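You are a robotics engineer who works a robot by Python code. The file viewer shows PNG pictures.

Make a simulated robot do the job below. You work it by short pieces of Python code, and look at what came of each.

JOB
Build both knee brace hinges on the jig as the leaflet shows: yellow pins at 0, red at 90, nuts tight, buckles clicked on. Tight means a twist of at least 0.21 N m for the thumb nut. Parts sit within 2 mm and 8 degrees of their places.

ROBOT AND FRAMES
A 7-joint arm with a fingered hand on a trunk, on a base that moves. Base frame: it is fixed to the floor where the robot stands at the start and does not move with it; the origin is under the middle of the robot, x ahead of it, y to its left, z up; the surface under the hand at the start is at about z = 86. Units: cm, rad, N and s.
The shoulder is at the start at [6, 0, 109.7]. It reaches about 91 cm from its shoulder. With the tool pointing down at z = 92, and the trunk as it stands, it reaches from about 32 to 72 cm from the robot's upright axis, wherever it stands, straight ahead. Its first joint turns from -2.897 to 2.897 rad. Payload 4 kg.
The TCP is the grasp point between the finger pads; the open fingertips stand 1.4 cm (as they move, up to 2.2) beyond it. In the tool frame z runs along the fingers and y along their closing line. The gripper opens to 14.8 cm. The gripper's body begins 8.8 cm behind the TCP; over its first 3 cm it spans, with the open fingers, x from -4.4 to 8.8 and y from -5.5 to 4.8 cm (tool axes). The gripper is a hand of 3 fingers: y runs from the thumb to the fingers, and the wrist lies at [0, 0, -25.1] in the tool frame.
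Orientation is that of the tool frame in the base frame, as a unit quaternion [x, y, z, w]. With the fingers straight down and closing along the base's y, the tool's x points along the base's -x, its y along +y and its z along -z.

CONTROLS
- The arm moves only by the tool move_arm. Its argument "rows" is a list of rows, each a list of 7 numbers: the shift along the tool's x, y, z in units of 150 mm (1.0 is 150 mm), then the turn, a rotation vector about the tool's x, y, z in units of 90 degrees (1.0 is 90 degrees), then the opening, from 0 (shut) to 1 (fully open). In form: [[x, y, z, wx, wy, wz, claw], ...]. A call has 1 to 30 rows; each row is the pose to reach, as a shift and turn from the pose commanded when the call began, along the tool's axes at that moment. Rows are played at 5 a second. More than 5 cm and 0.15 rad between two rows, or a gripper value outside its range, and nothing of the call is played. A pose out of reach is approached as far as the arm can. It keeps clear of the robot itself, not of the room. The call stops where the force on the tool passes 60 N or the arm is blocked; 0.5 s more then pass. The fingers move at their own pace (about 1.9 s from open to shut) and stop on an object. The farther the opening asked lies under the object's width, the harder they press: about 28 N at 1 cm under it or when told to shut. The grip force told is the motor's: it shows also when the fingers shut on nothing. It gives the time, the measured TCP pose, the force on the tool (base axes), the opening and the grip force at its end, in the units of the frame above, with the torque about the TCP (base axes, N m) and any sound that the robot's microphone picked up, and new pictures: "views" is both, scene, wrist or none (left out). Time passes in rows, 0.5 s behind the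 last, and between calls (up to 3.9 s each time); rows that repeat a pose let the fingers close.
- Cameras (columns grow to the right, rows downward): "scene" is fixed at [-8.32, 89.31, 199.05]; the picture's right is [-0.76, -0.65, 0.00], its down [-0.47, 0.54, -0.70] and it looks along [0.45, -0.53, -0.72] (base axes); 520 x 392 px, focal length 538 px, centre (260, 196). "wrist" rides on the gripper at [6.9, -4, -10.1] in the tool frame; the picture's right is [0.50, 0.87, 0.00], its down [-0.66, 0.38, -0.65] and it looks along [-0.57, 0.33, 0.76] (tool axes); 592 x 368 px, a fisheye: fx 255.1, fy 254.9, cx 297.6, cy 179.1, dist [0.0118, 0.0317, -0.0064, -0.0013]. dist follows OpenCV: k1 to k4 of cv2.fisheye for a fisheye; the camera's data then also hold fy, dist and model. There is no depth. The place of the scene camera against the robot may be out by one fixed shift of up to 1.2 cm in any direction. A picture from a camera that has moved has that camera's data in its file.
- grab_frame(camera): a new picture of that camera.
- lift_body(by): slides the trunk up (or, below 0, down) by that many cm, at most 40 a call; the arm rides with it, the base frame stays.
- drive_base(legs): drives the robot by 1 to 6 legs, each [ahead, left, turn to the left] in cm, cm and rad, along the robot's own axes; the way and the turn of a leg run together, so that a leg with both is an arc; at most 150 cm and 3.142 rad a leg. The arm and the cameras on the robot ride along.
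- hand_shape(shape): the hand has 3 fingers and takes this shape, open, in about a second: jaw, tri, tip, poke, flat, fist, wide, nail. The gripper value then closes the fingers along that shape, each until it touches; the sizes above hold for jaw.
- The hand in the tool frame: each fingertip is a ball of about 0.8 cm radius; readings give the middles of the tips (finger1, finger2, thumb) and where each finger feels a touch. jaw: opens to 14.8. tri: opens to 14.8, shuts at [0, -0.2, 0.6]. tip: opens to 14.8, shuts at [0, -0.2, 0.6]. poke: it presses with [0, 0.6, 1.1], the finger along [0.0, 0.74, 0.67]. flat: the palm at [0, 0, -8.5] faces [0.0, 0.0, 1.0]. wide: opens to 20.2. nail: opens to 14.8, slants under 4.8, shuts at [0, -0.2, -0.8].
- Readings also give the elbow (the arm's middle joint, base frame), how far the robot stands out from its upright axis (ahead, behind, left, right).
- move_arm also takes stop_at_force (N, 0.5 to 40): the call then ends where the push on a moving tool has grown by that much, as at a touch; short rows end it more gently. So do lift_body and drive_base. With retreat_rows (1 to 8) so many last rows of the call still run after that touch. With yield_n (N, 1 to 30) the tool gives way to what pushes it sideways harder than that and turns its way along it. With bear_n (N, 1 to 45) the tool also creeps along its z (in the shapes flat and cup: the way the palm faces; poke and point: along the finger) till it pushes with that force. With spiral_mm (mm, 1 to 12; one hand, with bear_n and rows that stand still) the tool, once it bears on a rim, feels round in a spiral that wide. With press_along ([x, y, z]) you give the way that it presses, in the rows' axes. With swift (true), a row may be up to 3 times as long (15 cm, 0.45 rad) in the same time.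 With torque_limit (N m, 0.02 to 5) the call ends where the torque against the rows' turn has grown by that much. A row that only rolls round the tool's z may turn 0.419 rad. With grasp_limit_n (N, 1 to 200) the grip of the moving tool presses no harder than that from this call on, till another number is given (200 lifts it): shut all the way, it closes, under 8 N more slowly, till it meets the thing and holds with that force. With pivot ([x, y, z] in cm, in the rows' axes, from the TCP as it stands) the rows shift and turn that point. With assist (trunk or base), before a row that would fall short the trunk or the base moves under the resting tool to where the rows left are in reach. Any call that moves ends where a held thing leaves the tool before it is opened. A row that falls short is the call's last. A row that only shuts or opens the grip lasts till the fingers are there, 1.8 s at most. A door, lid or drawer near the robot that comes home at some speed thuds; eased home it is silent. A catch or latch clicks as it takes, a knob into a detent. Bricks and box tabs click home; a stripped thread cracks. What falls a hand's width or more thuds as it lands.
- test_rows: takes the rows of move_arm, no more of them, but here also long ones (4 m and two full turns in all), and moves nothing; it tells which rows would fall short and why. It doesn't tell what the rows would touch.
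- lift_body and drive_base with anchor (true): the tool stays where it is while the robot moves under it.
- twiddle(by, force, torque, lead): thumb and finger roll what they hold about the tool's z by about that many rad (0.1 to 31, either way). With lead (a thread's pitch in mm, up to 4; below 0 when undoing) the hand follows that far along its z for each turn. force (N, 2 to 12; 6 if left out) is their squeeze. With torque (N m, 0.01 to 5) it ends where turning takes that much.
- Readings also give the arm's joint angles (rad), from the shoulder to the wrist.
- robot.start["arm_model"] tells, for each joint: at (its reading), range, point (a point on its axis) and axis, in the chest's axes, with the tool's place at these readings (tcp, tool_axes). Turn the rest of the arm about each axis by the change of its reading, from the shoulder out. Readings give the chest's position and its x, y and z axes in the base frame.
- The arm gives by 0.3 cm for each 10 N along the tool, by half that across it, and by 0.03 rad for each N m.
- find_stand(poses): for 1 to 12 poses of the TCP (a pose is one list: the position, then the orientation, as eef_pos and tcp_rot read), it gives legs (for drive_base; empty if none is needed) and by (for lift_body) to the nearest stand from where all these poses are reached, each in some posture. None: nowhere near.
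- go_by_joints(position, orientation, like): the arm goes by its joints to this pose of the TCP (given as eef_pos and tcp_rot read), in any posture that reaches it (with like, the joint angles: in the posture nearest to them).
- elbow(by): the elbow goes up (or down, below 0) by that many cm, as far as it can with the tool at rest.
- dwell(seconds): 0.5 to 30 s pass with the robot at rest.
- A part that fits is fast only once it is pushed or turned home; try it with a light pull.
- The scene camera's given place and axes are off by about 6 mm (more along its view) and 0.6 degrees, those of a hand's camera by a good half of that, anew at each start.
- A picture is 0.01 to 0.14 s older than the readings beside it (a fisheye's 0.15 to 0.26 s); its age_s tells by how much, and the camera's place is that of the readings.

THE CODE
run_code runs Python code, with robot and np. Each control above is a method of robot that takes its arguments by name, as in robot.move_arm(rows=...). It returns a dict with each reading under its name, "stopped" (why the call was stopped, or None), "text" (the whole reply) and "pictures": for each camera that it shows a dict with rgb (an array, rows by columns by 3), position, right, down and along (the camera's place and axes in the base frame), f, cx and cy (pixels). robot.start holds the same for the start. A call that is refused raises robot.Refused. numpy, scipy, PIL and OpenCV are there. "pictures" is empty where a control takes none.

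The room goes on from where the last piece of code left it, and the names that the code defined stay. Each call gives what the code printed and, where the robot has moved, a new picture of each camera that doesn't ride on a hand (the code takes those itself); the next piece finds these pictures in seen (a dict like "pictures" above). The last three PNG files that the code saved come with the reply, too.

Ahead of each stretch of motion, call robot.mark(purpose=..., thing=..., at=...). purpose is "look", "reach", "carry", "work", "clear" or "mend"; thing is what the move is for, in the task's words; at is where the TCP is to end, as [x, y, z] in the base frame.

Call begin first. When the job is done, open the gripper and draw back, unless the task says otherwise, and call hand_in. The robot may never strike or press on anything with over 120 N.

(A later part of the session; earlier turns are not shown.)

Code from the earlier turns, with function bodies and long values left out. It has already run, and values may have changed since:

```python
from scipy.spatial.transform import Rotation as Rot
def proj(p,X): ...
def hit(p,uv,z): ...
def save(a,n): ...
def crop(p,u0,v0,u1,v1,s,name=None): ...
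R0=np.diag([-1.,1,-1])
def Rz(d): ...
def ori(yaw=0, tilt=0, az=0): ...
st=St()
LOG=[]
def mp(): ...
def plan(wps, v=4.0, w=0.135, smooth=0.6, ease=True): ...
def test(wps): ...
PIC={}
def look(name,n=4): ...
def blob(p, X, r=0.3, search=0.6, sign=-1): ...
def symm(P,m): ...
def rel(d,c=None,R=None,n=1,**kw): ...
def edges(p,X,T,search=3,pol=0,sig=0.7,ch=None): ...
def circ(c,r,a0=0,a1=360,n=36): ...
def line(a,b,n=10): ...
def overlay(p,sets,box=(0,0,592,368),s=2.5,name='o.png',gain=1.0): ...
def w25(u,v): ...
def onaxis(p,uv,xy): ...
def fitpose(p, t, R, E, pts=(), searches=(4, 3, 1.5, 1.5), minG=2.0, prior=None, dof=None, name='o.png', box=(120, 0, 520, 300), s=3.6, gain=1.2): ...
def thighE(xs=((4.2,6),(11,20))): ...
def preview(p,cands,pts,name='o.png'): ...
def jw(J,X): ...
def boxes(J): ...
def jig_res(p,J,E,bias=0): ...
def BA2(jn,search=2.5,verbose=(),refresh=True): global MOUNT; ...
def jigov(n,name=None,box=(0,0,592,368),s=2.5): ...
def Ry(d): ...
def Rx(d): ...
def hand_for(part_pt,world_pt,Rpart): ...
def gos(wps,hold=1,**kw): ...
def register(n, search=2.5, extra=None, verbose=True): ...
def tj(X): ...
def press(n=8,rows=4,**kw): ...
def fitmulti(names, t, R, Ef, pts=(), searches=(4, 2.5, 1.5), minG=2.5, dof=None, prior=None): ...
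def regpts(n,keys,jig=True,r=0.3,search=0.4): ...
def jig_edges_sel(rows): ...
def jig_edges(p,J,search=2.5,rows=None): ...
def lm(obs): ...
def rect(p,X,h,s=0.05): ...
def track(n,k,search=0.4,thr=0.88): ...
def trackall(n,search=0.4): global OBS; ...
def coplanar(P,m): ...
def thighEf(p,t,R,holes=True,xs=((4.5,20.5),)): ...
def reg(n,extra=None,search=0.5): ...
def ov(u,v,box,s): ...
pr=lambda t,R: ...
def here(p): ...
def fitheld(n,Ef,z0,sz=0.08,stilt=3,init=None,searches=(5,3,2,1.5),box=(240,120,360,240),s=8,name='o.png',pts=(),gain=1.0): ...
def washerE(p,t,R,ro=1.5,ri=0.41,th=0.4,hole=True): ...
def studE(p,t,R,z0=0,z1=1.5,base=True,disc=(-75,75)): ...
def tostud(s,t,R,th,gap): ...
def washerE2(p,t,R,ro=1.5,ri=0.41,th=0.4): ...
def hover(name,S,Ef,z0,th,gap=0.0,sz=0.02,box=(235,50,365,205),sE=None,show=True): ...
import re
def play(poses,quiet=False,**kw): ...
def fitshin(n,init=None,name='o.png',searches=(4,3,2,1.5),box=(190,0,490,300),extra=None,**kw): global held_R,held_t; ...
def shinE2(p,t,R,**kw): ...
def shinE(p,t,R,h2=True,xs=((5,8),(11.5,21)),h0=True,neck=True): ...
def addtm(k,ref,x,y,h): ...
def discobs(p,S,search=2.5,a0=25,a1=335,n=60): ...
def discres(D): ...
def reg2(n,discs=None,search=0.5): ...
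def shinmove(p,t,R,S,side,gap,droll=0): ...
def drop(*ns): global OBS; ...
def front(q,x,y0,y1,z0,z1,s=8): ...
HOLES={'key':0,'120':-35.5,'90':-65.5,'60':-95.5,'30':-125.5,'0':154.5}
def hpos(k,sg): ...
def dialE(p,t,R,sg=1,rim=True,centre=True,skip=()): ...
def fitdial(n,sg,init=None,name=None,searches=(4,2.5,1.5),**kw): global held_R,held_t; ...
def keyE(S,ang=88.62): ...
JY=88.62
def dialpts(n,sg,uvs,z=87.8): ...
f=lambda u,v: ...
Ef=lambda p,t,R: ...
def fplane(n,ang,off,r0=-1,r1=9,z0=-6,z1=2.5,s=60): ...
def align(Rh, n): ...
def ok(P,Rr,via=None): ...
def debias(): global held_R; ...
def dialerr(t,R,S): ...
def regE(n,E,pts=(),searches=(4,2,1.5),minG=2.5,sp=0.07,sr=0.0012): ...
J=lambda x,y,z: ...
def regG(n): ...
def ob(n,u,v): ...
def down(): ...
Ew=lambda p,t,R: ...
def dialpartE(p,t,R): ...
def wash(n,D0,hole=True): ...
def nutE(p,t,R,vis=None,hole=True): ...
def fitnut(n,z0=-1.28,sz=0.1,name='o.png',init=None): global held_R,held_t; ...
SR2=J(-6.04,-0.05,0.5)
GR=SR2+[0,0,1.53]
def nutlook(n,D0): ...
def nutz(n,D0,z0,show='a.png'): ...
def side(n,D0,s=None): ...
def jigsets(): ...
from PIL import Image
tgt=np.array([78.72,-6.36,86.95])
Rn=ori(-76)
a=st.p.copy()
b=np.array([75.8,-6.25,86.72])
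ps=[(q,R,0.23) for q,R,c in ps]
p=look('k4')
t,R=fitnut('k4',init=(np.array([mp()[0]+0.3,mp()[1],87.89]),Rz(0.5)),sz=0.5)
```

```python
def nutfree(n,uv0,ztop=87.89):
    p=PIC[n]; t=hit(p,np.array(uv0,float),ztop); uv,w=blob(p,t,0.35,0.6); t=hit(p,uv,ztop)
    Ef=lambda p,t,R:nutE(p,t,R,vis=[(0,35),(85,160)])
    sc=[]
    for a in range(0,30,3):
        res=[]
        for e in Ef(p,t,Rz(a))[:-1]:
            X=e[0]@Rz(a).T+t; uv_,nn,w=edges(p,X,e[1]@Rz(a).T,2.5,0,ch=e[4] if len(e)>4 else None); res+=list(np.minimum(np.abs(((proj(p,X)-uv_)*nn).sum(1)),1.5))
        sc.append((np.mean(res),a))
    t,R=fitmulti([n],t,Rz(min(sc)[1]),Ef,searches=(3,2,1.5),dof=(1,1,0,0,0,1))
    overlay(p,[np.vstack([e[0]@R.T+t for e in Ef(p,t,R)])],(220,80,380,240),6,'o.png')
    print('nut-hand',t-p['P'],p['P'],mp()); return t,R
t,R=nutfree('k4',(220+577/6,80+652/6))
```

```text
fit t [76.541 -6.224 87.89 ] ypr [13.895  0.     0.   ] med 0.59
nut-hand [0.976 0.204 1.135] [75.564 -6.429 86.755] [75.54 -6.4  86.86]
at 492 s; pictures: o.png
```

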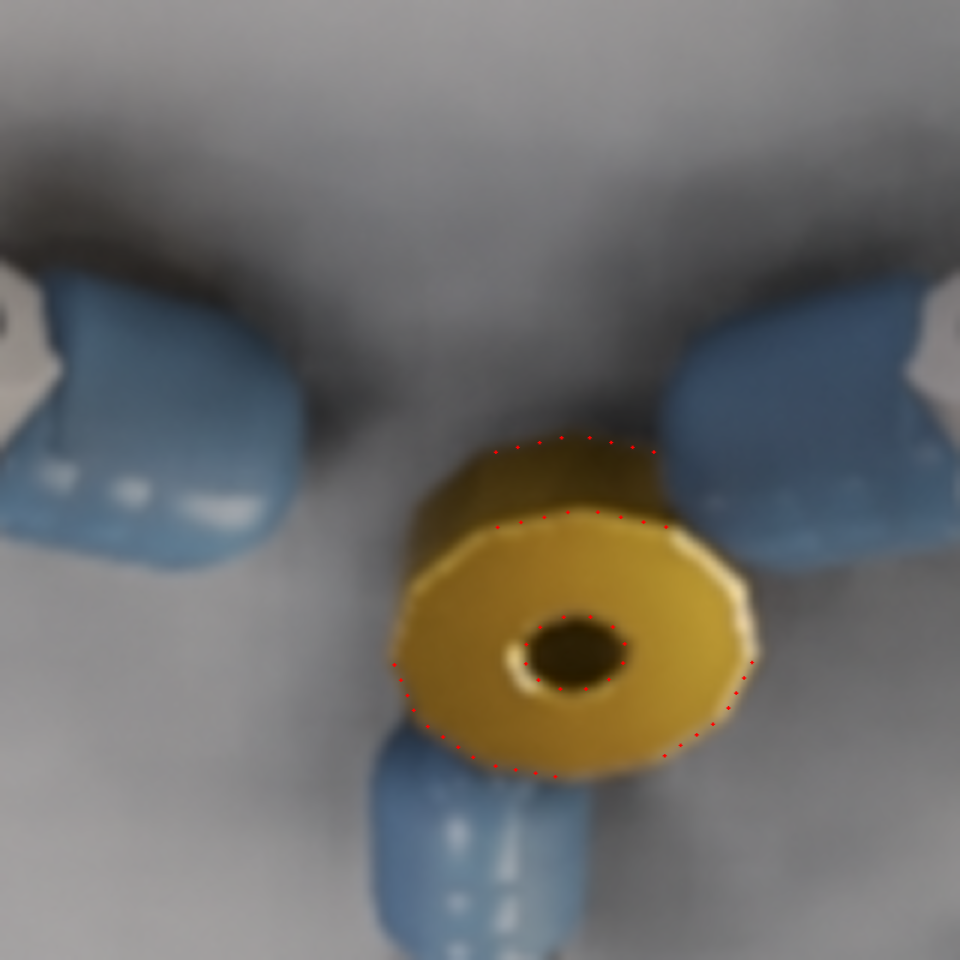

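```python
Rn=ori(-61); b=np.array([76.62,-6.08,86.58])
test([(b,Rn,0.25)])
r=gos([(st.p+[0.5,0.12,-0.05],ori(-73),0.26),(b,Rn,0.26)],v=0.5,hold=1,stop_at_force=3)
p=look('k5'); t,R=nutfree('k5',proj(p,np.array([76.54,-6.22,87.89])))
```

```text
4 every row is in reach
fingertips at the last pose, as now bent (base frame): [[76.3, -3.8, 87.2], [78.5, -7.6, 87.2], [74.1, -7.5, 87.2]]
clock: 493.2 | eef_pos: [76.34, -6.45, 86.5] | tcp_rot: [0.51, 0.86, -0.002, -0.004] | wrist_force: [0.2, 0.3, 0.2] | wrist_torque: [0.03, 0.01, 0.0] | grip_width: 3.68 | gripper_force: 0.0 | fingertips: [[2.32, 1.37, -0.8], [-2.32, 1.42, -0.81], [0.0, -2.73, -0.84]] | joint angles: [0.127, 1.374, 0.052, 0.347, -0.052, 1.428, -0.609] | joints allow a turn about the tool's z of: [3.665, -2.443] | robot x, y, heading: [4.97, 1.43, 0.002]
fit t [76.494 -6.185 87.89 ] ypr [14.723  0.     0.   ] med 0.57
nut-hand [0.183 0.217 1.399] [76.311 -6.402 86.491] [76.34 -6.45 86.5 ]
at 493 s; pictures: scene, o.png
```

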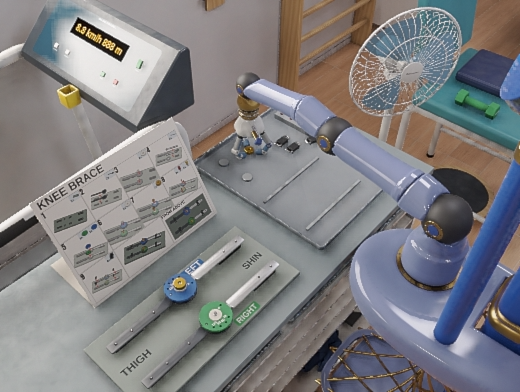

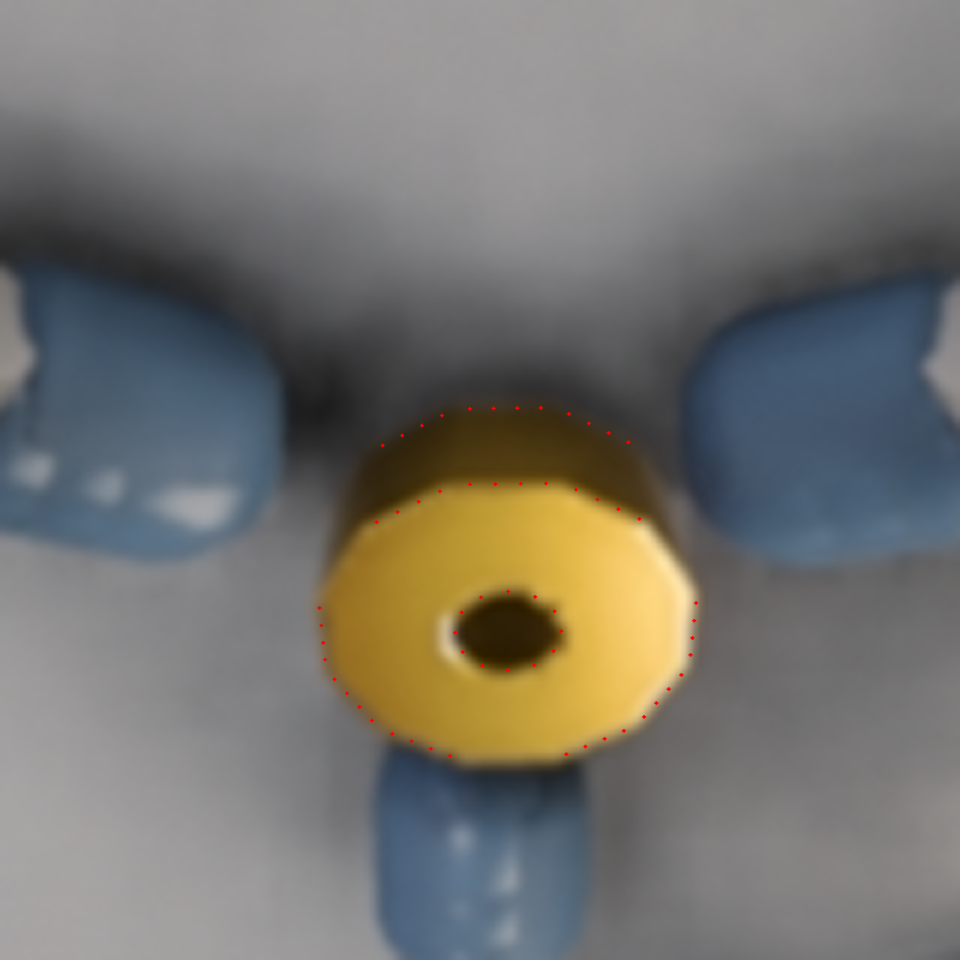

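```python
q=st.p+[0.03,0.18,0.08]
r=play([(q,st.R,0.24)]+[(q,st.R,0)]*7,grasp_limit_n=6)
p=look('k6'); t,R=fitnut('k6',init=(np.array([p['P'][0],p['P'][1],87.89]),Rz(14.7)),sz=0.2); print(p['P'])
```

```text
clock: 495.5 | eef_pos: [76.25, -6.24, 86.38] | tcp_rot: [0.511, 0.859, -0.001, -0.004] | wrist_force: [0.2, 0.5, -1.0] | mean force: [0.2, 0.12, -0.01] | wrist_torque: [0.01, 0.02, 0.03] | grip_width: 2.65 | gripper_force: 5.3 | fingertips: [[1.68, 1.05, -0.98], [-1.8, 0.97, -0.95], [-0.02, -2.11, -0.87]] | touch: [[1.17, 0.71, -0.92], [-1.29, 0.7, -0.97], [0.0, -1.51, -0.95]] | joint angles: [0.124, 1.374, 0.051, 0.347, -0.052, 1.428, -0.604] | joints allow a turn about the tool's z of: [3.665, -2.443] | robot x, y, heading: [4.97, 1.44, 0.002]
fit t [76.441 -6.272 87.814] ypr [13.806 -1.047 -0.114] med 0.55
in tool [-0.089  0.076 -1.326] axis [ 0.01  -0.024 -1.   ]
[76.321 -6.23  86.489]
at 496 s; pictures: scene, o.png
```

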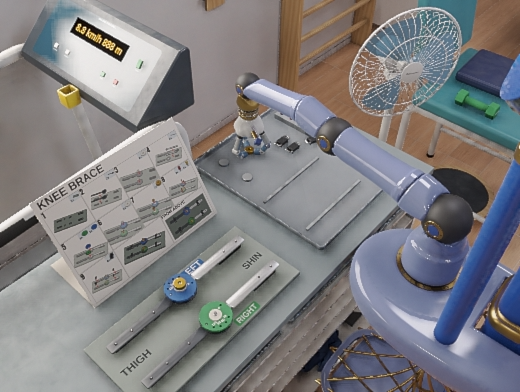

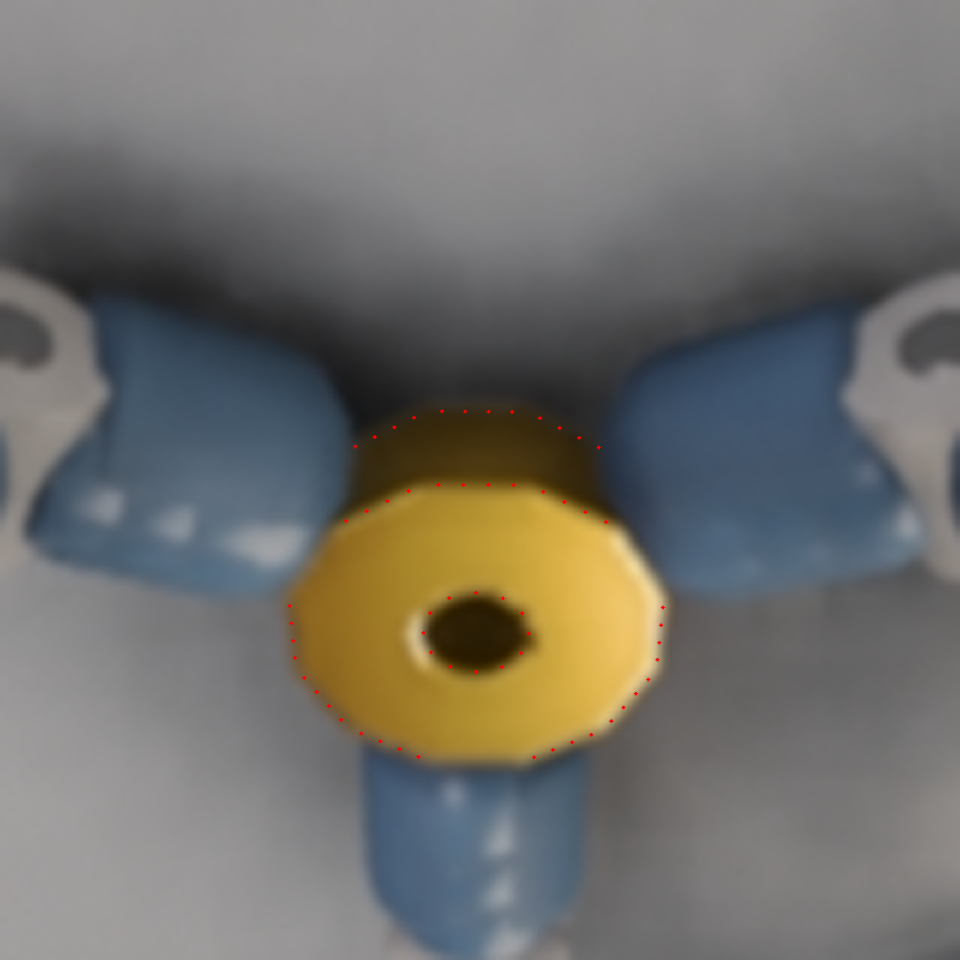

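```python
tgt=SR2+[0,0,3.5]
robot.mark(purpose='carry',thing='second thumb nut',at=list(map(float,tgt)))
a=st.p.copy()
w1=[(a+[-0.3,0,1.6],None,None,0.8),(a+[-1.5,0.5,5],None,None,2),(np.array([61,7,96.]),None,None,3.5),(np.array([44,38,96.5]),ori(-70),None,4),(tgt+[0,0,2.0],None,None,2.5),(tgt,None,None,1.0)]
test(w1)
r=gos(w1,hold=1)
p,s,d=nutlook('k7',GR)
```

```text
25 every row is in reach
fingertips at the last pose, as now bent (base frame): [[41.9, 47.4, 93.7], [43.1, 44.1, 93.7], [39.5, 44.8, 93.7]]
clock: 500.9 | eef_pos: [41.68, 45.39, 92.93] | tcp_rot: [0.578, 0.816, 0.0, -0.001] | wrist_force: [0.4, -0.4, -1.6] | wrist_torque: [0.0, -0.01, 0.02] | grip_width: 2.56 | gripper_force: 6.0 | fingertips: [[1.75, 1.04, -0.77], [-1.78, 1.01, -0.85], [-0.02, -2.11, -0.87]] | touch: [[1.17, 0.72, -0.8], [-1.3, 0.78, -0.81], [0.02, -1.49, -0.97]] | joint angles: [-0.867, 0.723, 0.138, 1.438, -0.106, 0.99, 0.689] | joints allow a turn about the tool's z of: [2.967, -4.189] | robot x, y, heading: [4.96, 1.44, 0.002]
reg k7 0 [-0.001  0.043  0.001] [-0.275 -0.007  0.827] sd [0.014 0.02  0.016] med 0.21 cmd-act [-0.18  -0.041  0.079]
{'jH': 0.06, 'jG': 0.11, 'jS': 0.11, 'jHI': 0.12, 'jr0': 0.1, 'js2': 0.01, 'js3': 0.1}
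fit t [41.78  45.44  94.153] ypr [ 7.701 -0.418  0.551] med 0.57
in tool [-0.078  0.125 -1.312] axis [-0.007 -0.011 -1.   ]
fit t [41.464 45.432 90.951] ypr [88.62  0.    0.  ] med 0.5
stud [-6.028 -0.049  2.03 ] move [-0.318 -0.015 -0.632] nut top [-5.712 -0.033  5.232]
at 501 s; pictures: scene, a.png
```

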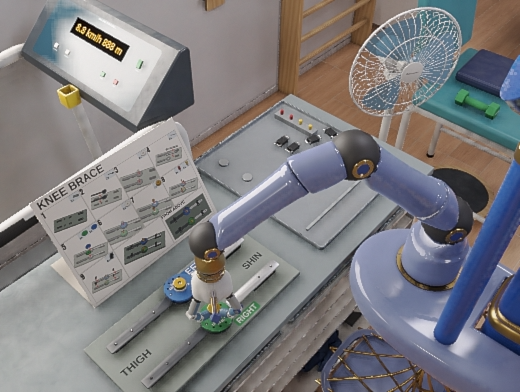

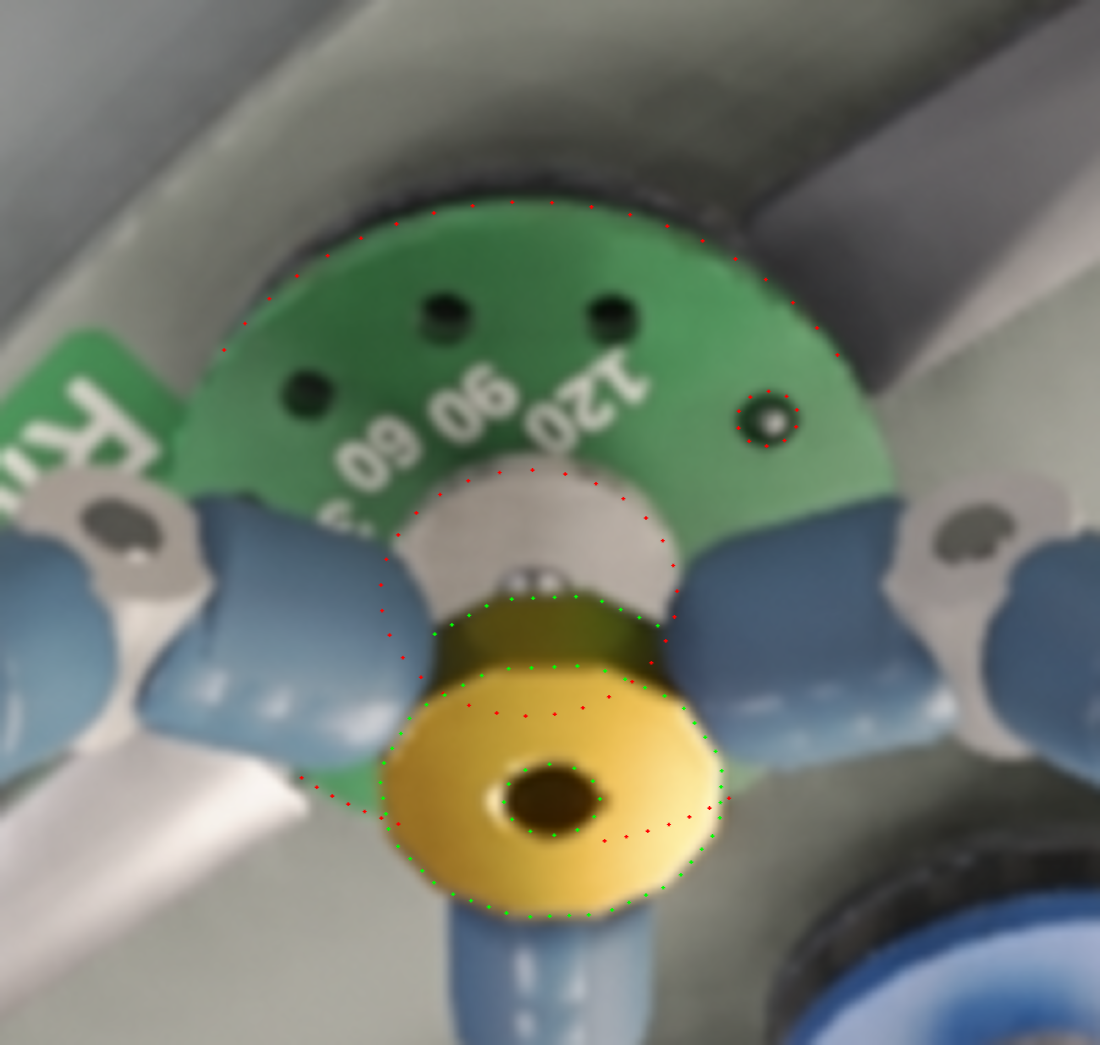

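```python
a=st.p.copy()
r=gos([(a+[d[0],d[1],-0.25],None,None),(a+[d[0],d[1],-1.0],None,None)],v=0.25,smooth=0.3,hold=1,stop_at_force=2)
p,s,d=nutlook('k8',GR)
```

```text
clock: 502.6 | eef_pos: [41.21, 45.42, 92.27] | tcp_rot: [0.578, 0.816, 0.0, -0.001] | wrist_force: [0.4, 0.2, -0.2] | wrist_torque: [0.02, 0.02, -0.02] | grip_width: 2.59 | gripper_force: 5.9 | fingertips: [[1.72, 1.01, -0.95], [-1.66, 1.07, -0.87], [-0.02, -2.11, -0.87]] | touch: [[1.24, 0.68, -0.94], [-1.21, 0.68, -0.95], [0.04, -1.49, -0.93]] | joint angles: [-0.873, 0.724, 0.136, 1.457, -0.106, 0.969, 0.695] | joints allow a turn about the tool's z of: [2.967, -4.189] | robot x, y, heading: [4.96, 1.43, 0.002] | stopped in row 6: the force on the tool changed by as much as was asked; the commanded pose now lies on the row's line, as far along as the tool got
reg k8 0 [ 0.059  0.045 -0.009] [ 0.023 -0.029  0.33 ] sd [0.016 0.026 0.018] med 0.13 cmd-act [-0.148 -0.047  0.066]
{'jH': 0.05, 'jG': 0.07, 'jS': 0.06, 'jHI': 0.1, 'js2': 0.08, 'js3': 0.04}
fit t [41.45  45.357 93.444] ypr [ 5.101 -1.358 -0.603] med 0.66
in tool [-0.155  0.121 -1.24 ] axis [ 0.017 -0.023 -1.   ]
fit t [41.467 45.46  90.951] ypr [88.62  0.    0.  ] med 0.43
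stud [-6.025 -0.021  2.03 ] move [0.003 0.108 0.076] nut top [-6.04  -0.124  4.523]
at 503 s; pictures: scene, a.png
```

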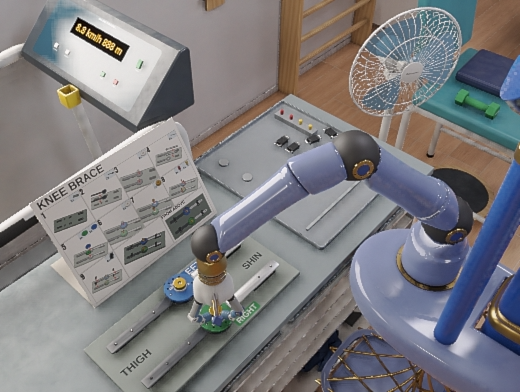

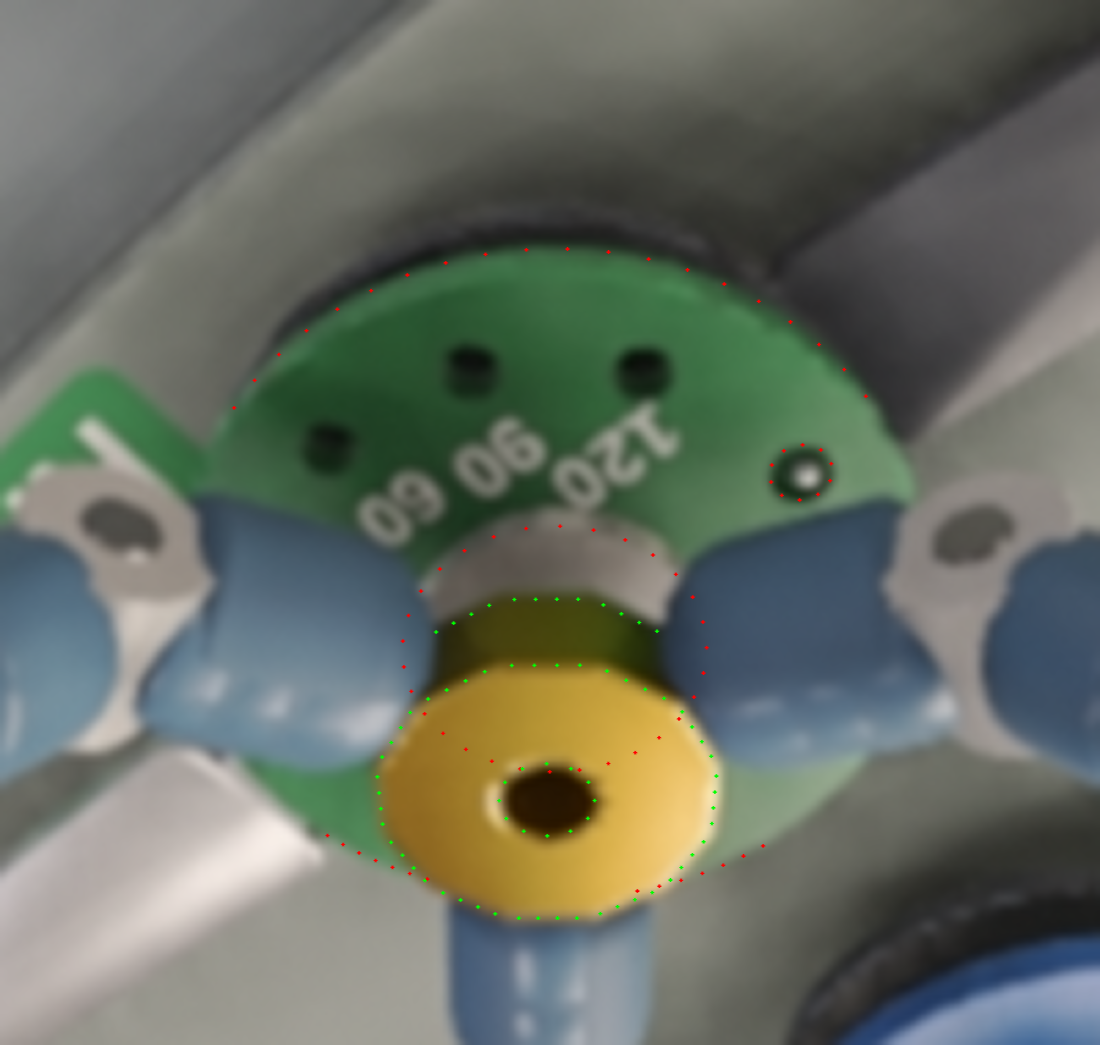

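```python
robot.mark(purpose='work',thing='second thumb nut',at=[41.4,45.45,92.1])
ht=np.array([-0.09,0.1,0])
a=st.p+[-0.03,0.06,0]; Ra=st.R.copy(); c0=a+Ra@ht
ps=[(a,Ra,0)]*3
for th in np.linspace(0,2.6,19)[1:]:
    R_=Ra@Rot.from_rotvec([0,0,th]).as_matrix(); ps.append((c0-R_@ht,R_,0))
r=play(ps,bear_n=3,torque_limit=0.15)
p=look('k9'); 
try: reg('k9')
except Exception as e: print(e)
crop(p,200,40,400,230,5.5,'a.png')
```

```text
clock: 507.3 | eef_pos: [41.46, 45.41, 92.05] | tcp_rot: [0.941, -0.337, -0.003, 0.001] | wrist_force: [-0.5, -1.1, 0.0] | wrist_torque: [-0.04, -0.02, -0.01] | grip_width: 2.6 | gripper_force: 5.7 | fingertips: [[1.72, 1.01, -0.95], [-1.66, 1.07, -0.87], [-0.02, -2.11, -0.87]] | touch: [[1.21, 0.66, -0.86], [-1.19, 0.67, -0.85], [0.0, -1.52, -0.93]] | joint angles: [-1.253, 0.773, -0.457, 1.45, 0.379, 1.009, 2.964] | joints allow a turn about the tool's z of: [0.349, -6.283] | robot x, y, heading: [4.97, 1.43, 0.002]
reg k9 0 [ 0.017  0.008 -0.012] [-0.106  0.002  0.072] sd [0.024 0.057 0.047] med 0.14 cmd-act [ 0.048 -0.036 -0.033]
{'jH': 0.28, 'jG': 0.01, 'jT': 0.36}
at 507 s; pictures: scene, a.png
```

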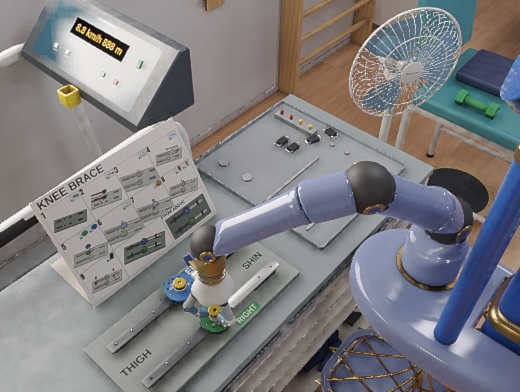

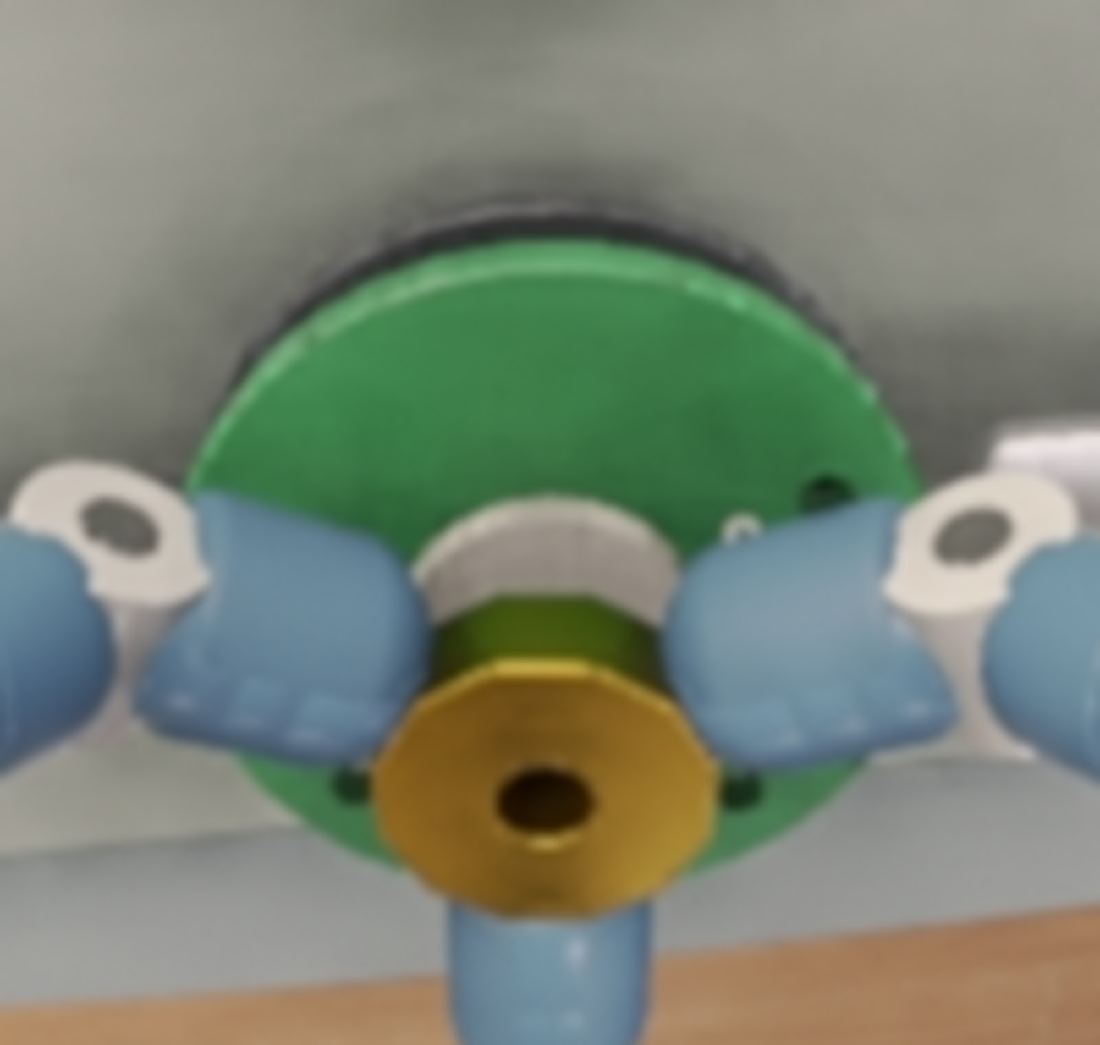

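```python
t,R=nutz('k9',GR,4.47,show='o.png')
a=st.p.copy()
r=play([(a+[0,0,z],st.R,0) for z in (0.06,0.12,0.18,0.24,0.3,0.3)],stop_at_force=2.5)
p=look('k10'); reg('k10'); t,R=nutz('k10',GR,4.47)
```

```text
fit t [41.377 45.33  90.951] ypr [88.62  0.    0.  ] med 0.15
fit t [41.351 45.434 93.499] ypr [29.8  0.   0. ] med 0.68
nut top [-6.141 -0.05   4.578] dial [-6.112 -0.153  2.03 ] in tool [-0.046  0.052 -1.415]
clock: 508.7 | eef_pos: [41.36, 45.55, 92.3] | tcp_rot: [0.942, -0.336, -0.002, 0.0] | wrist_force: [-0.4, 0.1, -0.7] | wrist_torque: [-0.03, 0.0, 0.01] | grip_width: 2.58 | gripper_force: 6.1 | fingertips: [[1.72, 1.01, -0.95], [-1.66, 1.07, -0.87], [-0.02, -2.11, -0.87]] | touch: [[1.26, 0.67, -0.94], [-1.33, 0.7, -0.95], [-0.02, -1.55, -0.89]] | joint angles: [-1.281, 0.782, -0.503, 1.447, 0.415, 1.021, 2.937] | joints allow a turn about the tool's z of: [0.349, -6.283] | robot x, y, heading: [4.96, 1.44, 0.002]
reg k10 0 [0.023 0.054 0.047] [ 0.137 -0.073  0.031] sd [0.023 0.076 0.061] med 0.13 cmd-act [ 0.076 -0.194  0.06 ]
{'jH': 0.19, 'jG': 0.02, 'jT': 0.1}
fit t [41.412 45.417 90.951] ypr [88.62  0.    0.  ] med 0.14
fit t [41.356 45.593 93.716] ypr [5.56 0.   0.  ] med 0.77
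nut top [-6.14   0.109  4.795] dial [-6.08  -0.065  2.03 ] in tool [-0.02   0.028 -1.426]
at 509 s; pictures: scene, o.png, a.png
```

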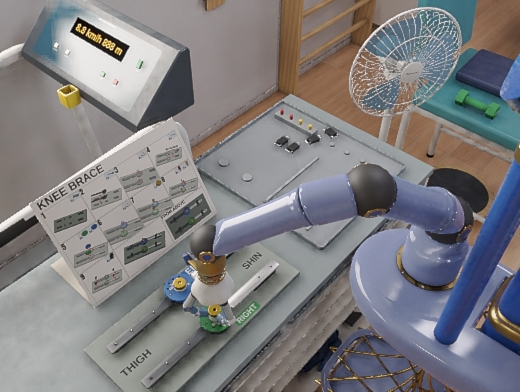

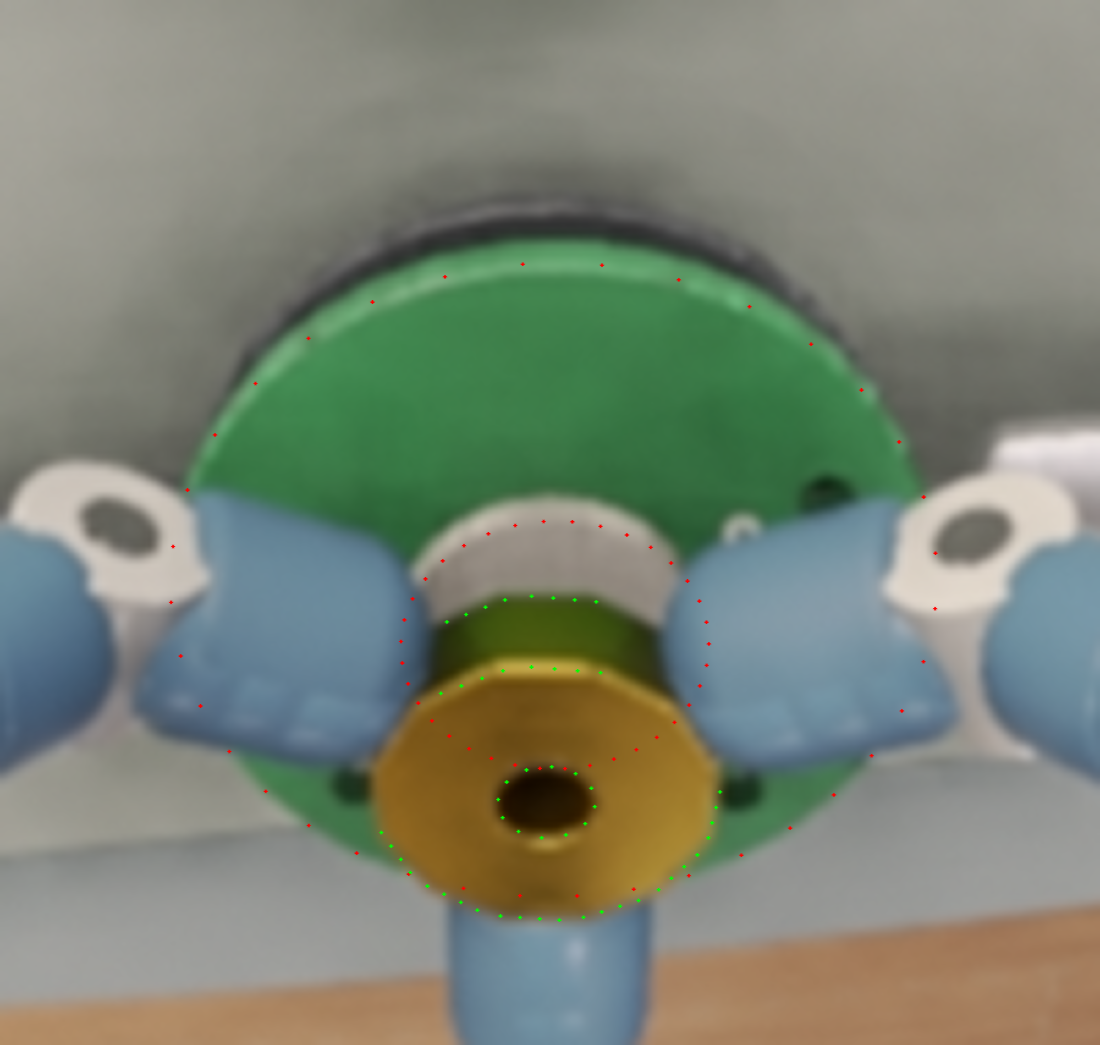

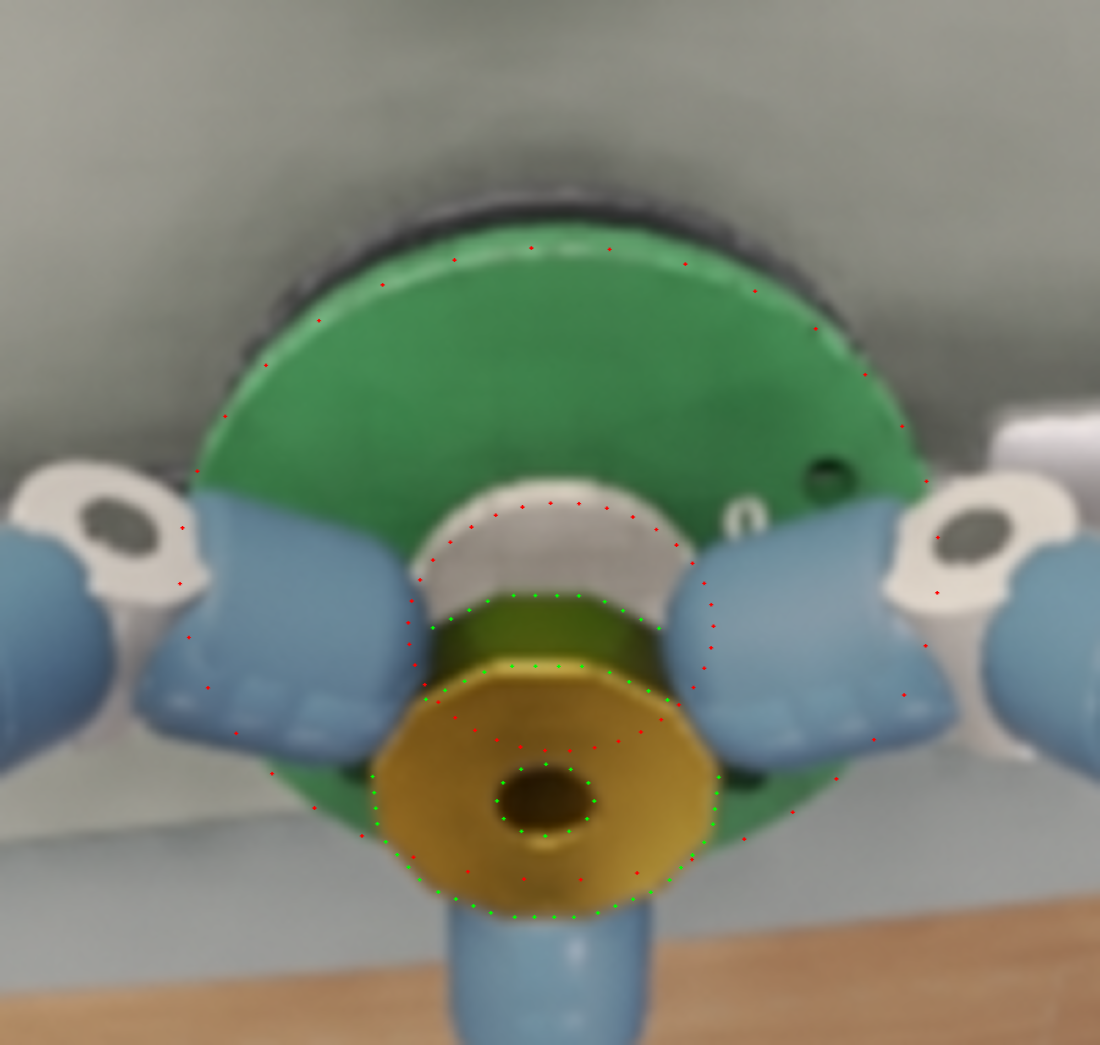

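```python
for l in LOG[-42:]:
    t_=l['text']; m=re.search(r'clock: ([\d.]+)',t_)
    R_=Rot.from_quat(l['tcp_rot']).as_matrix(); yaw=np.degrees(np.arctan2(*( (R_@R0.T)[[1,0],0])))
    tilt=R_[:2,2]
    print(m.group(1),l['eef_pos'],'yaw %.0f'%yaw,np.round(np.degrees(tilt),1),l['wrist_force'],l['grip_width'],l['gripper_force'],(l['stopped'] or '')[:70], [x for x in t_.split('\n') if 'roll' in x or 'sound' in x or 'heard' in x])
print(list(PIC)[-30:])
```

```text
280.6 [74.39, -9.51, 89.57] yaw -67 [0.2 0. ] [0.6, 0.5, -0.5] 4.04 0.1  []
282.9 [74.16, -9.38, 86.43] yaw -67 [0.2 0.1] [-0.6, -0.2, 2.9] 3.98 0.1 stopped in row 8: the force on the tool changed by as much as was aske []
285.5 [74.17, -9.45, 86.44] yaw -67 [0.3 0.1] [-0.1, -0.8, 3.1] 2.53 4.8  []
286.8 [74.19, -9.29, 88.68] yaw -67 [0.2 0.1] [0.3, -0.7, 0.0] 2.4 5.1  []
291.9 [53.63, 45.34, 92.59] yaw -67 [ 0.3 -0. ] [0.3, 0.4, 0.3] 2.32 4.4  []
294.6 [53.61, 45.22, 91.05] yaw -67 [0.2 0.1] [-0.5, 0.2, -0.2] 2.33 5.4 stopped in row 11: the force on the tool changed by as much as was ask []
296.1 [53.61, 45.23, 91.07] yaw -67 [0.2 0.1] [0.8, 0.0, 0.0] 3.83 0.0  []
297.4 [53.56, 45.12, 93.75] yaw -67 [0.4 0.2] [-1.2, -0.6, 0.9] 3.83 0.1  []
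301.4 [64.26, -8.71, 89.65] yaw -60 [0.2 0.4] [0.3, 0.3, 0.2] 3.83 0.0  []
303.9 [64.34, -8.47, 86.37] yaw -60 [0.2 0.4] [0.2, 0.0, 0.5] 4.03 0.2 stopped in row 9: the force on the tool changed by as much as was aske []
306.0 [64.37, -8.46, 86.35] yaw -60 [0.2 0.3] [-0.1, 0.1, 3.3] 2.43 5.7  []
307.6 [64.38, -8.45, 88.61] yaw -60 [0.2 0.4] [0.1, -0.7, 0.0] 2.38 5.4  []
312.8 [41.29, 45.43, 93.04] yaw -67 [0.2 0.5] [1.3, -1.1, -1.1] 2.38 4.2  []
314.0 [41.44, 45.45, 92.61] yaw -67 [0.2 0.5] [-0.4, -1.1, 0.1] 2.37 4.6  []
314.7 [41.55, 45.56, 92.39] yaw -67 [0.2 0.5] [-0.2, 0.3, -1.1] 2.37 5.1  []
316.7 [41.72, 45.5, 91.32] yaw -67 [0.1 0.6] [-0.3, 0.3, -0.2] 2.4 5.3 stopped in row 7: the force on the tool changed by as much as was aske []
318.4 [41.72, 45.5, 91.33] yaw -67 [0.1 0.6] [-0.3, -0.3, 0.2] 3.85 0.1  []
319.6 [41.58, 45.56, 94.04] yaw -67 [0.1 0.6] [0.0, 0.4, 0.3] 3.85 0.1  []
324.0 [70.25, -6.47, 89.92] yaw -67 [0.3 0.4] [-0.2, 0.1, 0.7] 3.85 0.1  []
326.1 [70.56, -6.61, 86.6] yaw -76 [0.3 0.2] [0.7, -0.2, 0.0] 4.05 0.0  []
328.6 [70.42, -6.52, 86.53] yaw -76 [0.3 0.2] [0.2, -0.3, 0.7] 2.6 5.7  []
330.2 [70.39, -6.53, 88.96] yaw -76 [0.3 0.2] [0.5, 0.3, -1.1] 2.55 6.5  []
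334.7 [53.32, 44.99, 92.93] yaw -70 [0.  0.3] [0.2, 0.1, 0.0] 2.51 5.4  []
335.7 [53.41, 45.19, 92.57] yaw -70 [0.  0.3] [0.0, 0.2, -0.5] 2.55 6.0  []
337.6 [53.47, 45.58, 92.25] yaw -70 [0.  0.3] [-0.1, -0.4, 1.0] 2.55 6.3 stopped in row 7: the force on the tool changed by as much as was aske []
339.3 [53.55, 45.29, 92.1] yaw -70 [0.  0.3] [0.5, 0.2, 1.8] 2.57 6.0  []
341.9 [53.39, 45.18, 91.65] yaw 144 [0.4 0.5] [0.0, -1.4, 2.4] 2.41 6.1  []
397.8 [53.46, 45.19, 91.23] yaw -119 [-0.2  0.3] [1.2, 0.0, 0.7] 3.25 0.1  ['fingers rolled: 13.998']
398.5 [53.27, 45.15, 91.65] yaw -119 [-0.2  0.3] [-0.5, 0.1, -0.4] 3.27 0.0  []
473.1 [53.52, 44.78, 91.16] yaw -92 [-0.7  0.4] [-0.3, -0.1, 1.1] 3.66 0.1 the twist at the wrist rose to the torque asked for ['fingers rolled: 11.973']
477.0 [53.46, 45.31, 91.55] yaw -82 [0. 0.] [-0.4, -0.2, 0.4] 2.58 14.0  []
480.6 [53.48, 45.28, 91.53] yaw -104 [0. 0.] [-0.7, -0.5, 1.0] 2.55 14.0 stopped in row 11: the torque grew by the amount asked; the commanded  []
482.2 [53.48, 45.28, 91.52] yaw -104 [-0.3 -0.1] [0.4, 0.5, 0.3] 4.01 0.1  []
487.0 [77.83, -6.88, 89.99] yaw -77 [ 5.8 -0.9] [0.0, 0.2, 0.1] 4.01 0.1  []
488.7 [78.46, -6.7, 86.83] yaw -77 [ 5.8 -0.9] [0.0, -0.1, -0.6] 4.19 0.0  []
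491.9 [75.54, -6.4, 86.86] yaw -77 [-0.3  0.1] [0.4, -0.6, -1.0] 3.35 0.1  []
493.2 [76.34, -6.45, 86.5] yaw -61 [-0.5  0. ] [0.2, 0.3, 0.2] 3.68 0.0  []
495.5 [76.25, -6.24, 86.38] yaw -61 [-0.5  0.1] [0.2, 0.5, -1.0] 2.65 5.3  []
500.9 [41.68, 45.39, 92.93] yaw -71 [-0.1  0.1] [0.4, -0.4, -1.6] 2.56 6.0  []
502.6 [41.21, 45.42, 92.27] yaw -71 [-0.1  0.1] [0.4, 0.2, -0.2] 2.59 5.9 stopped in row 6: the force on the tool changed by as much as was aske []
507.3 [41.46, 45.41, 92.05] yaw 141 [-0.4  0. ] [-0.5, -1.1, 0.0] 2.6 5.7  []
508.7 [41.36, 45.55, 92.3] yaw 141 [-0.2  0.1] [-0.4, 0.1, -0.7] 2.58 6.1  []
['i12', 'i13', 'i14', 'i15', 'i16', 'i17', 'i18', 'i19', 'j1', 'j2', 'j3', 'j4', 'j5', 'j6', 'j7', 'j8', 'j9', 'j10', 'j11', 'j12', 'k1', 'k2', 'k3', 'k4', 'k5', 'k6', 'k7', 'k8', 'k9', 'k10']
at 509 s; pictures: none, as the robot has not moved
```

```python
print(HOLES)
ims=[]
for n in ('k8','k9','k10'):
    p=PIC[n]
    S=[np.vstack([circ(GR,3.875,n=60)[0],circ(GR-[0,0,0.6],3.875,n=60)[0]]),np.vstack([circ(GR+[0,0,0.4],1.51,n=30)[0],circ(GR+[0,0,0.0],1.51,n=30)[0]]),np.vstack([circ(GR+Rz(JY)@hpos(k,-1),0.27,n=8)[0] for k in HOLES])]
    ims.append(overlay(p,S,(215,65,385,215),4.5,None))
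save(np.hstack(ims),'a.png')
```

```text
{'key': 0, '120': -35.5, '90': -65.5, '60': -95.5, '30': -125.5, '0': 154.5}
at 509 s; pictures: none, as the robot has not moved
```

View a.png

```text
The path a.png is not an absolute path, it should start with `/`. Maybe you meant /a.png?
```

```python
save(np.hstack(ims),'b.png')
import os; print(os.getcwd())
```

```text
/workdir/runs/start0
at 509 s; pictures: none, as the robot has not moved
```

View /workdir/runs/start0/b.png

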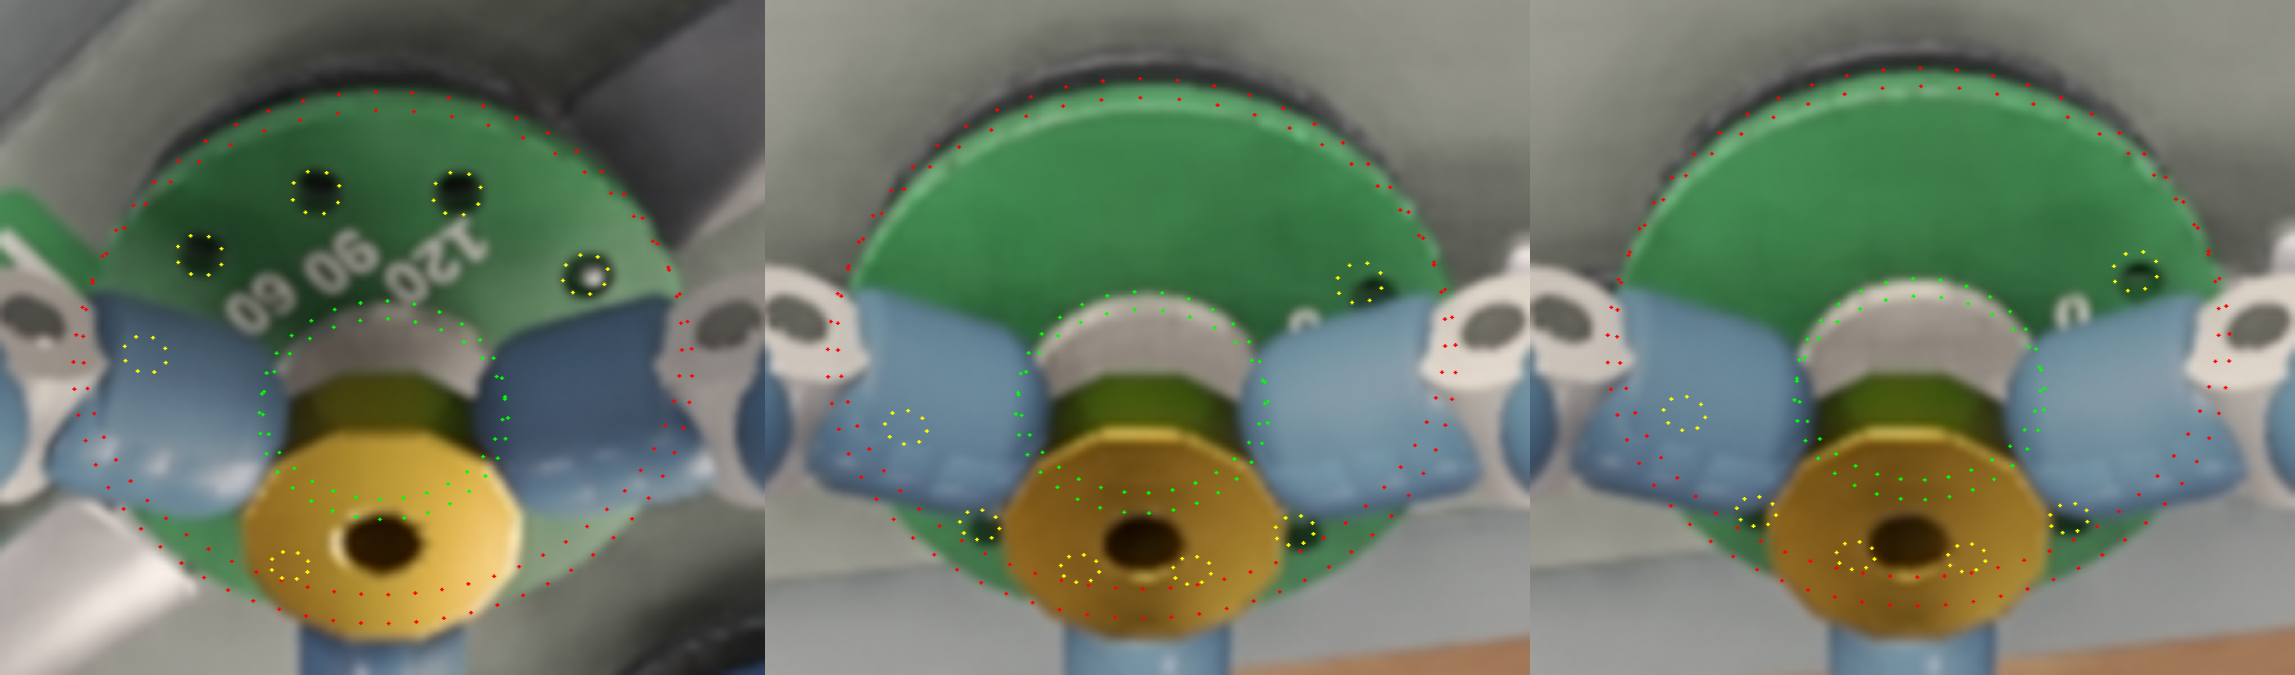

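```python
def dialfit(n,D0,sg,show=None,keys=None):
    p=PIC[n]; ch=(-1,0,1) if D0[0]>47 else (-0.5,1,-0.5)
    c=Rz(JY).T@(p['position']-D0); a=np.degrees(np.arctan2(c[1],c[0]))
    ks=[k for k in HOLES if abs((HOLES[k]*sg-a+180)%360-180)<56] if keys is None else keys
    def Ef(p,t,R):
        E=[circ((0,0,-0.6),3.875,a-50,a+50,20)+(0,0.6,ch),circ((0,0,-0.05),3.875,a+135,a+152,6)+(0,0.5),circ((0,0,-0.05),3.875,a-155,a-138,6)+(0,0.5)]
        return E+[circ(hpos(k,sg),0.29 if k=='key' else 0.27,0,360,10)+(0,0.35) for k in ks]
    s,_=fitmulti([n],D0,Rz(JY),Ef,searches=(3,2,1.5),dof=(1,1,0,0,0,0))
    return s,np.vstack([e[0]@Rz(JY).T+s for e in Ef(p,s,Rz(JY))])
def nutlook2(n,D0,sg,z0=-1.41,new=True):
    p=look(n) if new else PIC[n]
    if new: reg(n)
    s,S=dialfit(n,D0,sg); t,R=fitnut(n,z0=z0,sz=0.005,name=None)
    d=s-t; print('nut top',tj(t),'dial',tj(s),'move',d[:2])
    overlay(p,[S,np.vstack([e[0]@R.T+t for e in nutE(p,t,R)])],(200,40,400,230),5,'a.png'); return d
robot.mark(purpose='mend',thing='second thumb nut',at=[41.45,45.45,92.4])
a=np.array([41.47,45.42,92.45]); Ra=st.R.copy(); ps=[]
R1=ori(-38)
rv=Rot.from_matrix(Ra.T@R1).as_rotvec(); print(rv)
ps=[(a,Ra,0)]
n=11; sm=lambda x:x*x*(3-2*x)
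tot=-np.radians((-38-141)%360)
for i in range(1,n+1):
    f=0.35*i/n+0.65*sm(i/n); ps.append((a,Ra@Rot.from_rotvec([0,0,tot*f]).as_matrix(),0))
ps.append((a,R1,0))
r=play(ps)
held_t=np.array([-0.02,0.03,-1.41])
d=nutlook2('k11',GR,-1)
```

```text
[0.    0.    3.125]
clock: 511.5 | eef_pos: [41.45, 45.57, 92.54] | tcp_rot: [0.329, 0.944, -0.003, -0.001] | wrist_force: [-0.6, 0.4, -0.2] | wrist_torque: [-0.01, -0.01, 0.02] | grip_width: 2.54 | gripper_force: 6.3 | fingertips: [[1.72, 1.01, -0.95], [-1.74, 0.99, -0.9], [-0.08, -2.1, -0.75]] | touch: [[1.26, 0.71, -0.87], [-1.32, 0.74, -0.89], [0.07, -1.51, -0.89]] | joint angles: [-0.819, 0.735, 0.218, 1.442, -0.175, 0.99, 0.18] | joints allow a turn about the tool's z of: [3.491, -3.665] | robot x, y, heading: [4.96, 1.44, 0.002]
reg k11 0 [-0.032 -0.005  0.066] [  1.579  -0.127 -20.879] sd [0.01  0.016 0.019] med 0.44 cmd-act [ 0.052 -0.039 -0.035]
{'jH': 0.27, 'jG': 0.14, 'jN': 0.21, 'jR': 0.3, 'jRG': 0.23, 'jRT': 0.32, 'jr0': 0.04, 'jr1': 0.15, 'jr2': 0.04, 'jr3': 0.19, 'jr4': 0.06, 'js0': 0.21}
fit t [41.399 45.456 90.951] ypr [88.62  0.    0.  ] med 0.44
fit t [41.492 45.447 93.896] ypr [36.141 -2.55   0.201] med 0.56
in tool [-0.064  0.03  -1.412] axis [ 0.008 -0.05  -0.999]
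nut top [-6.    -0.033  4.976] dial [-6.093 -0.026  2.03 ] move [-0.093  0.009]
at 512 s; pictures: scene, a.png
```

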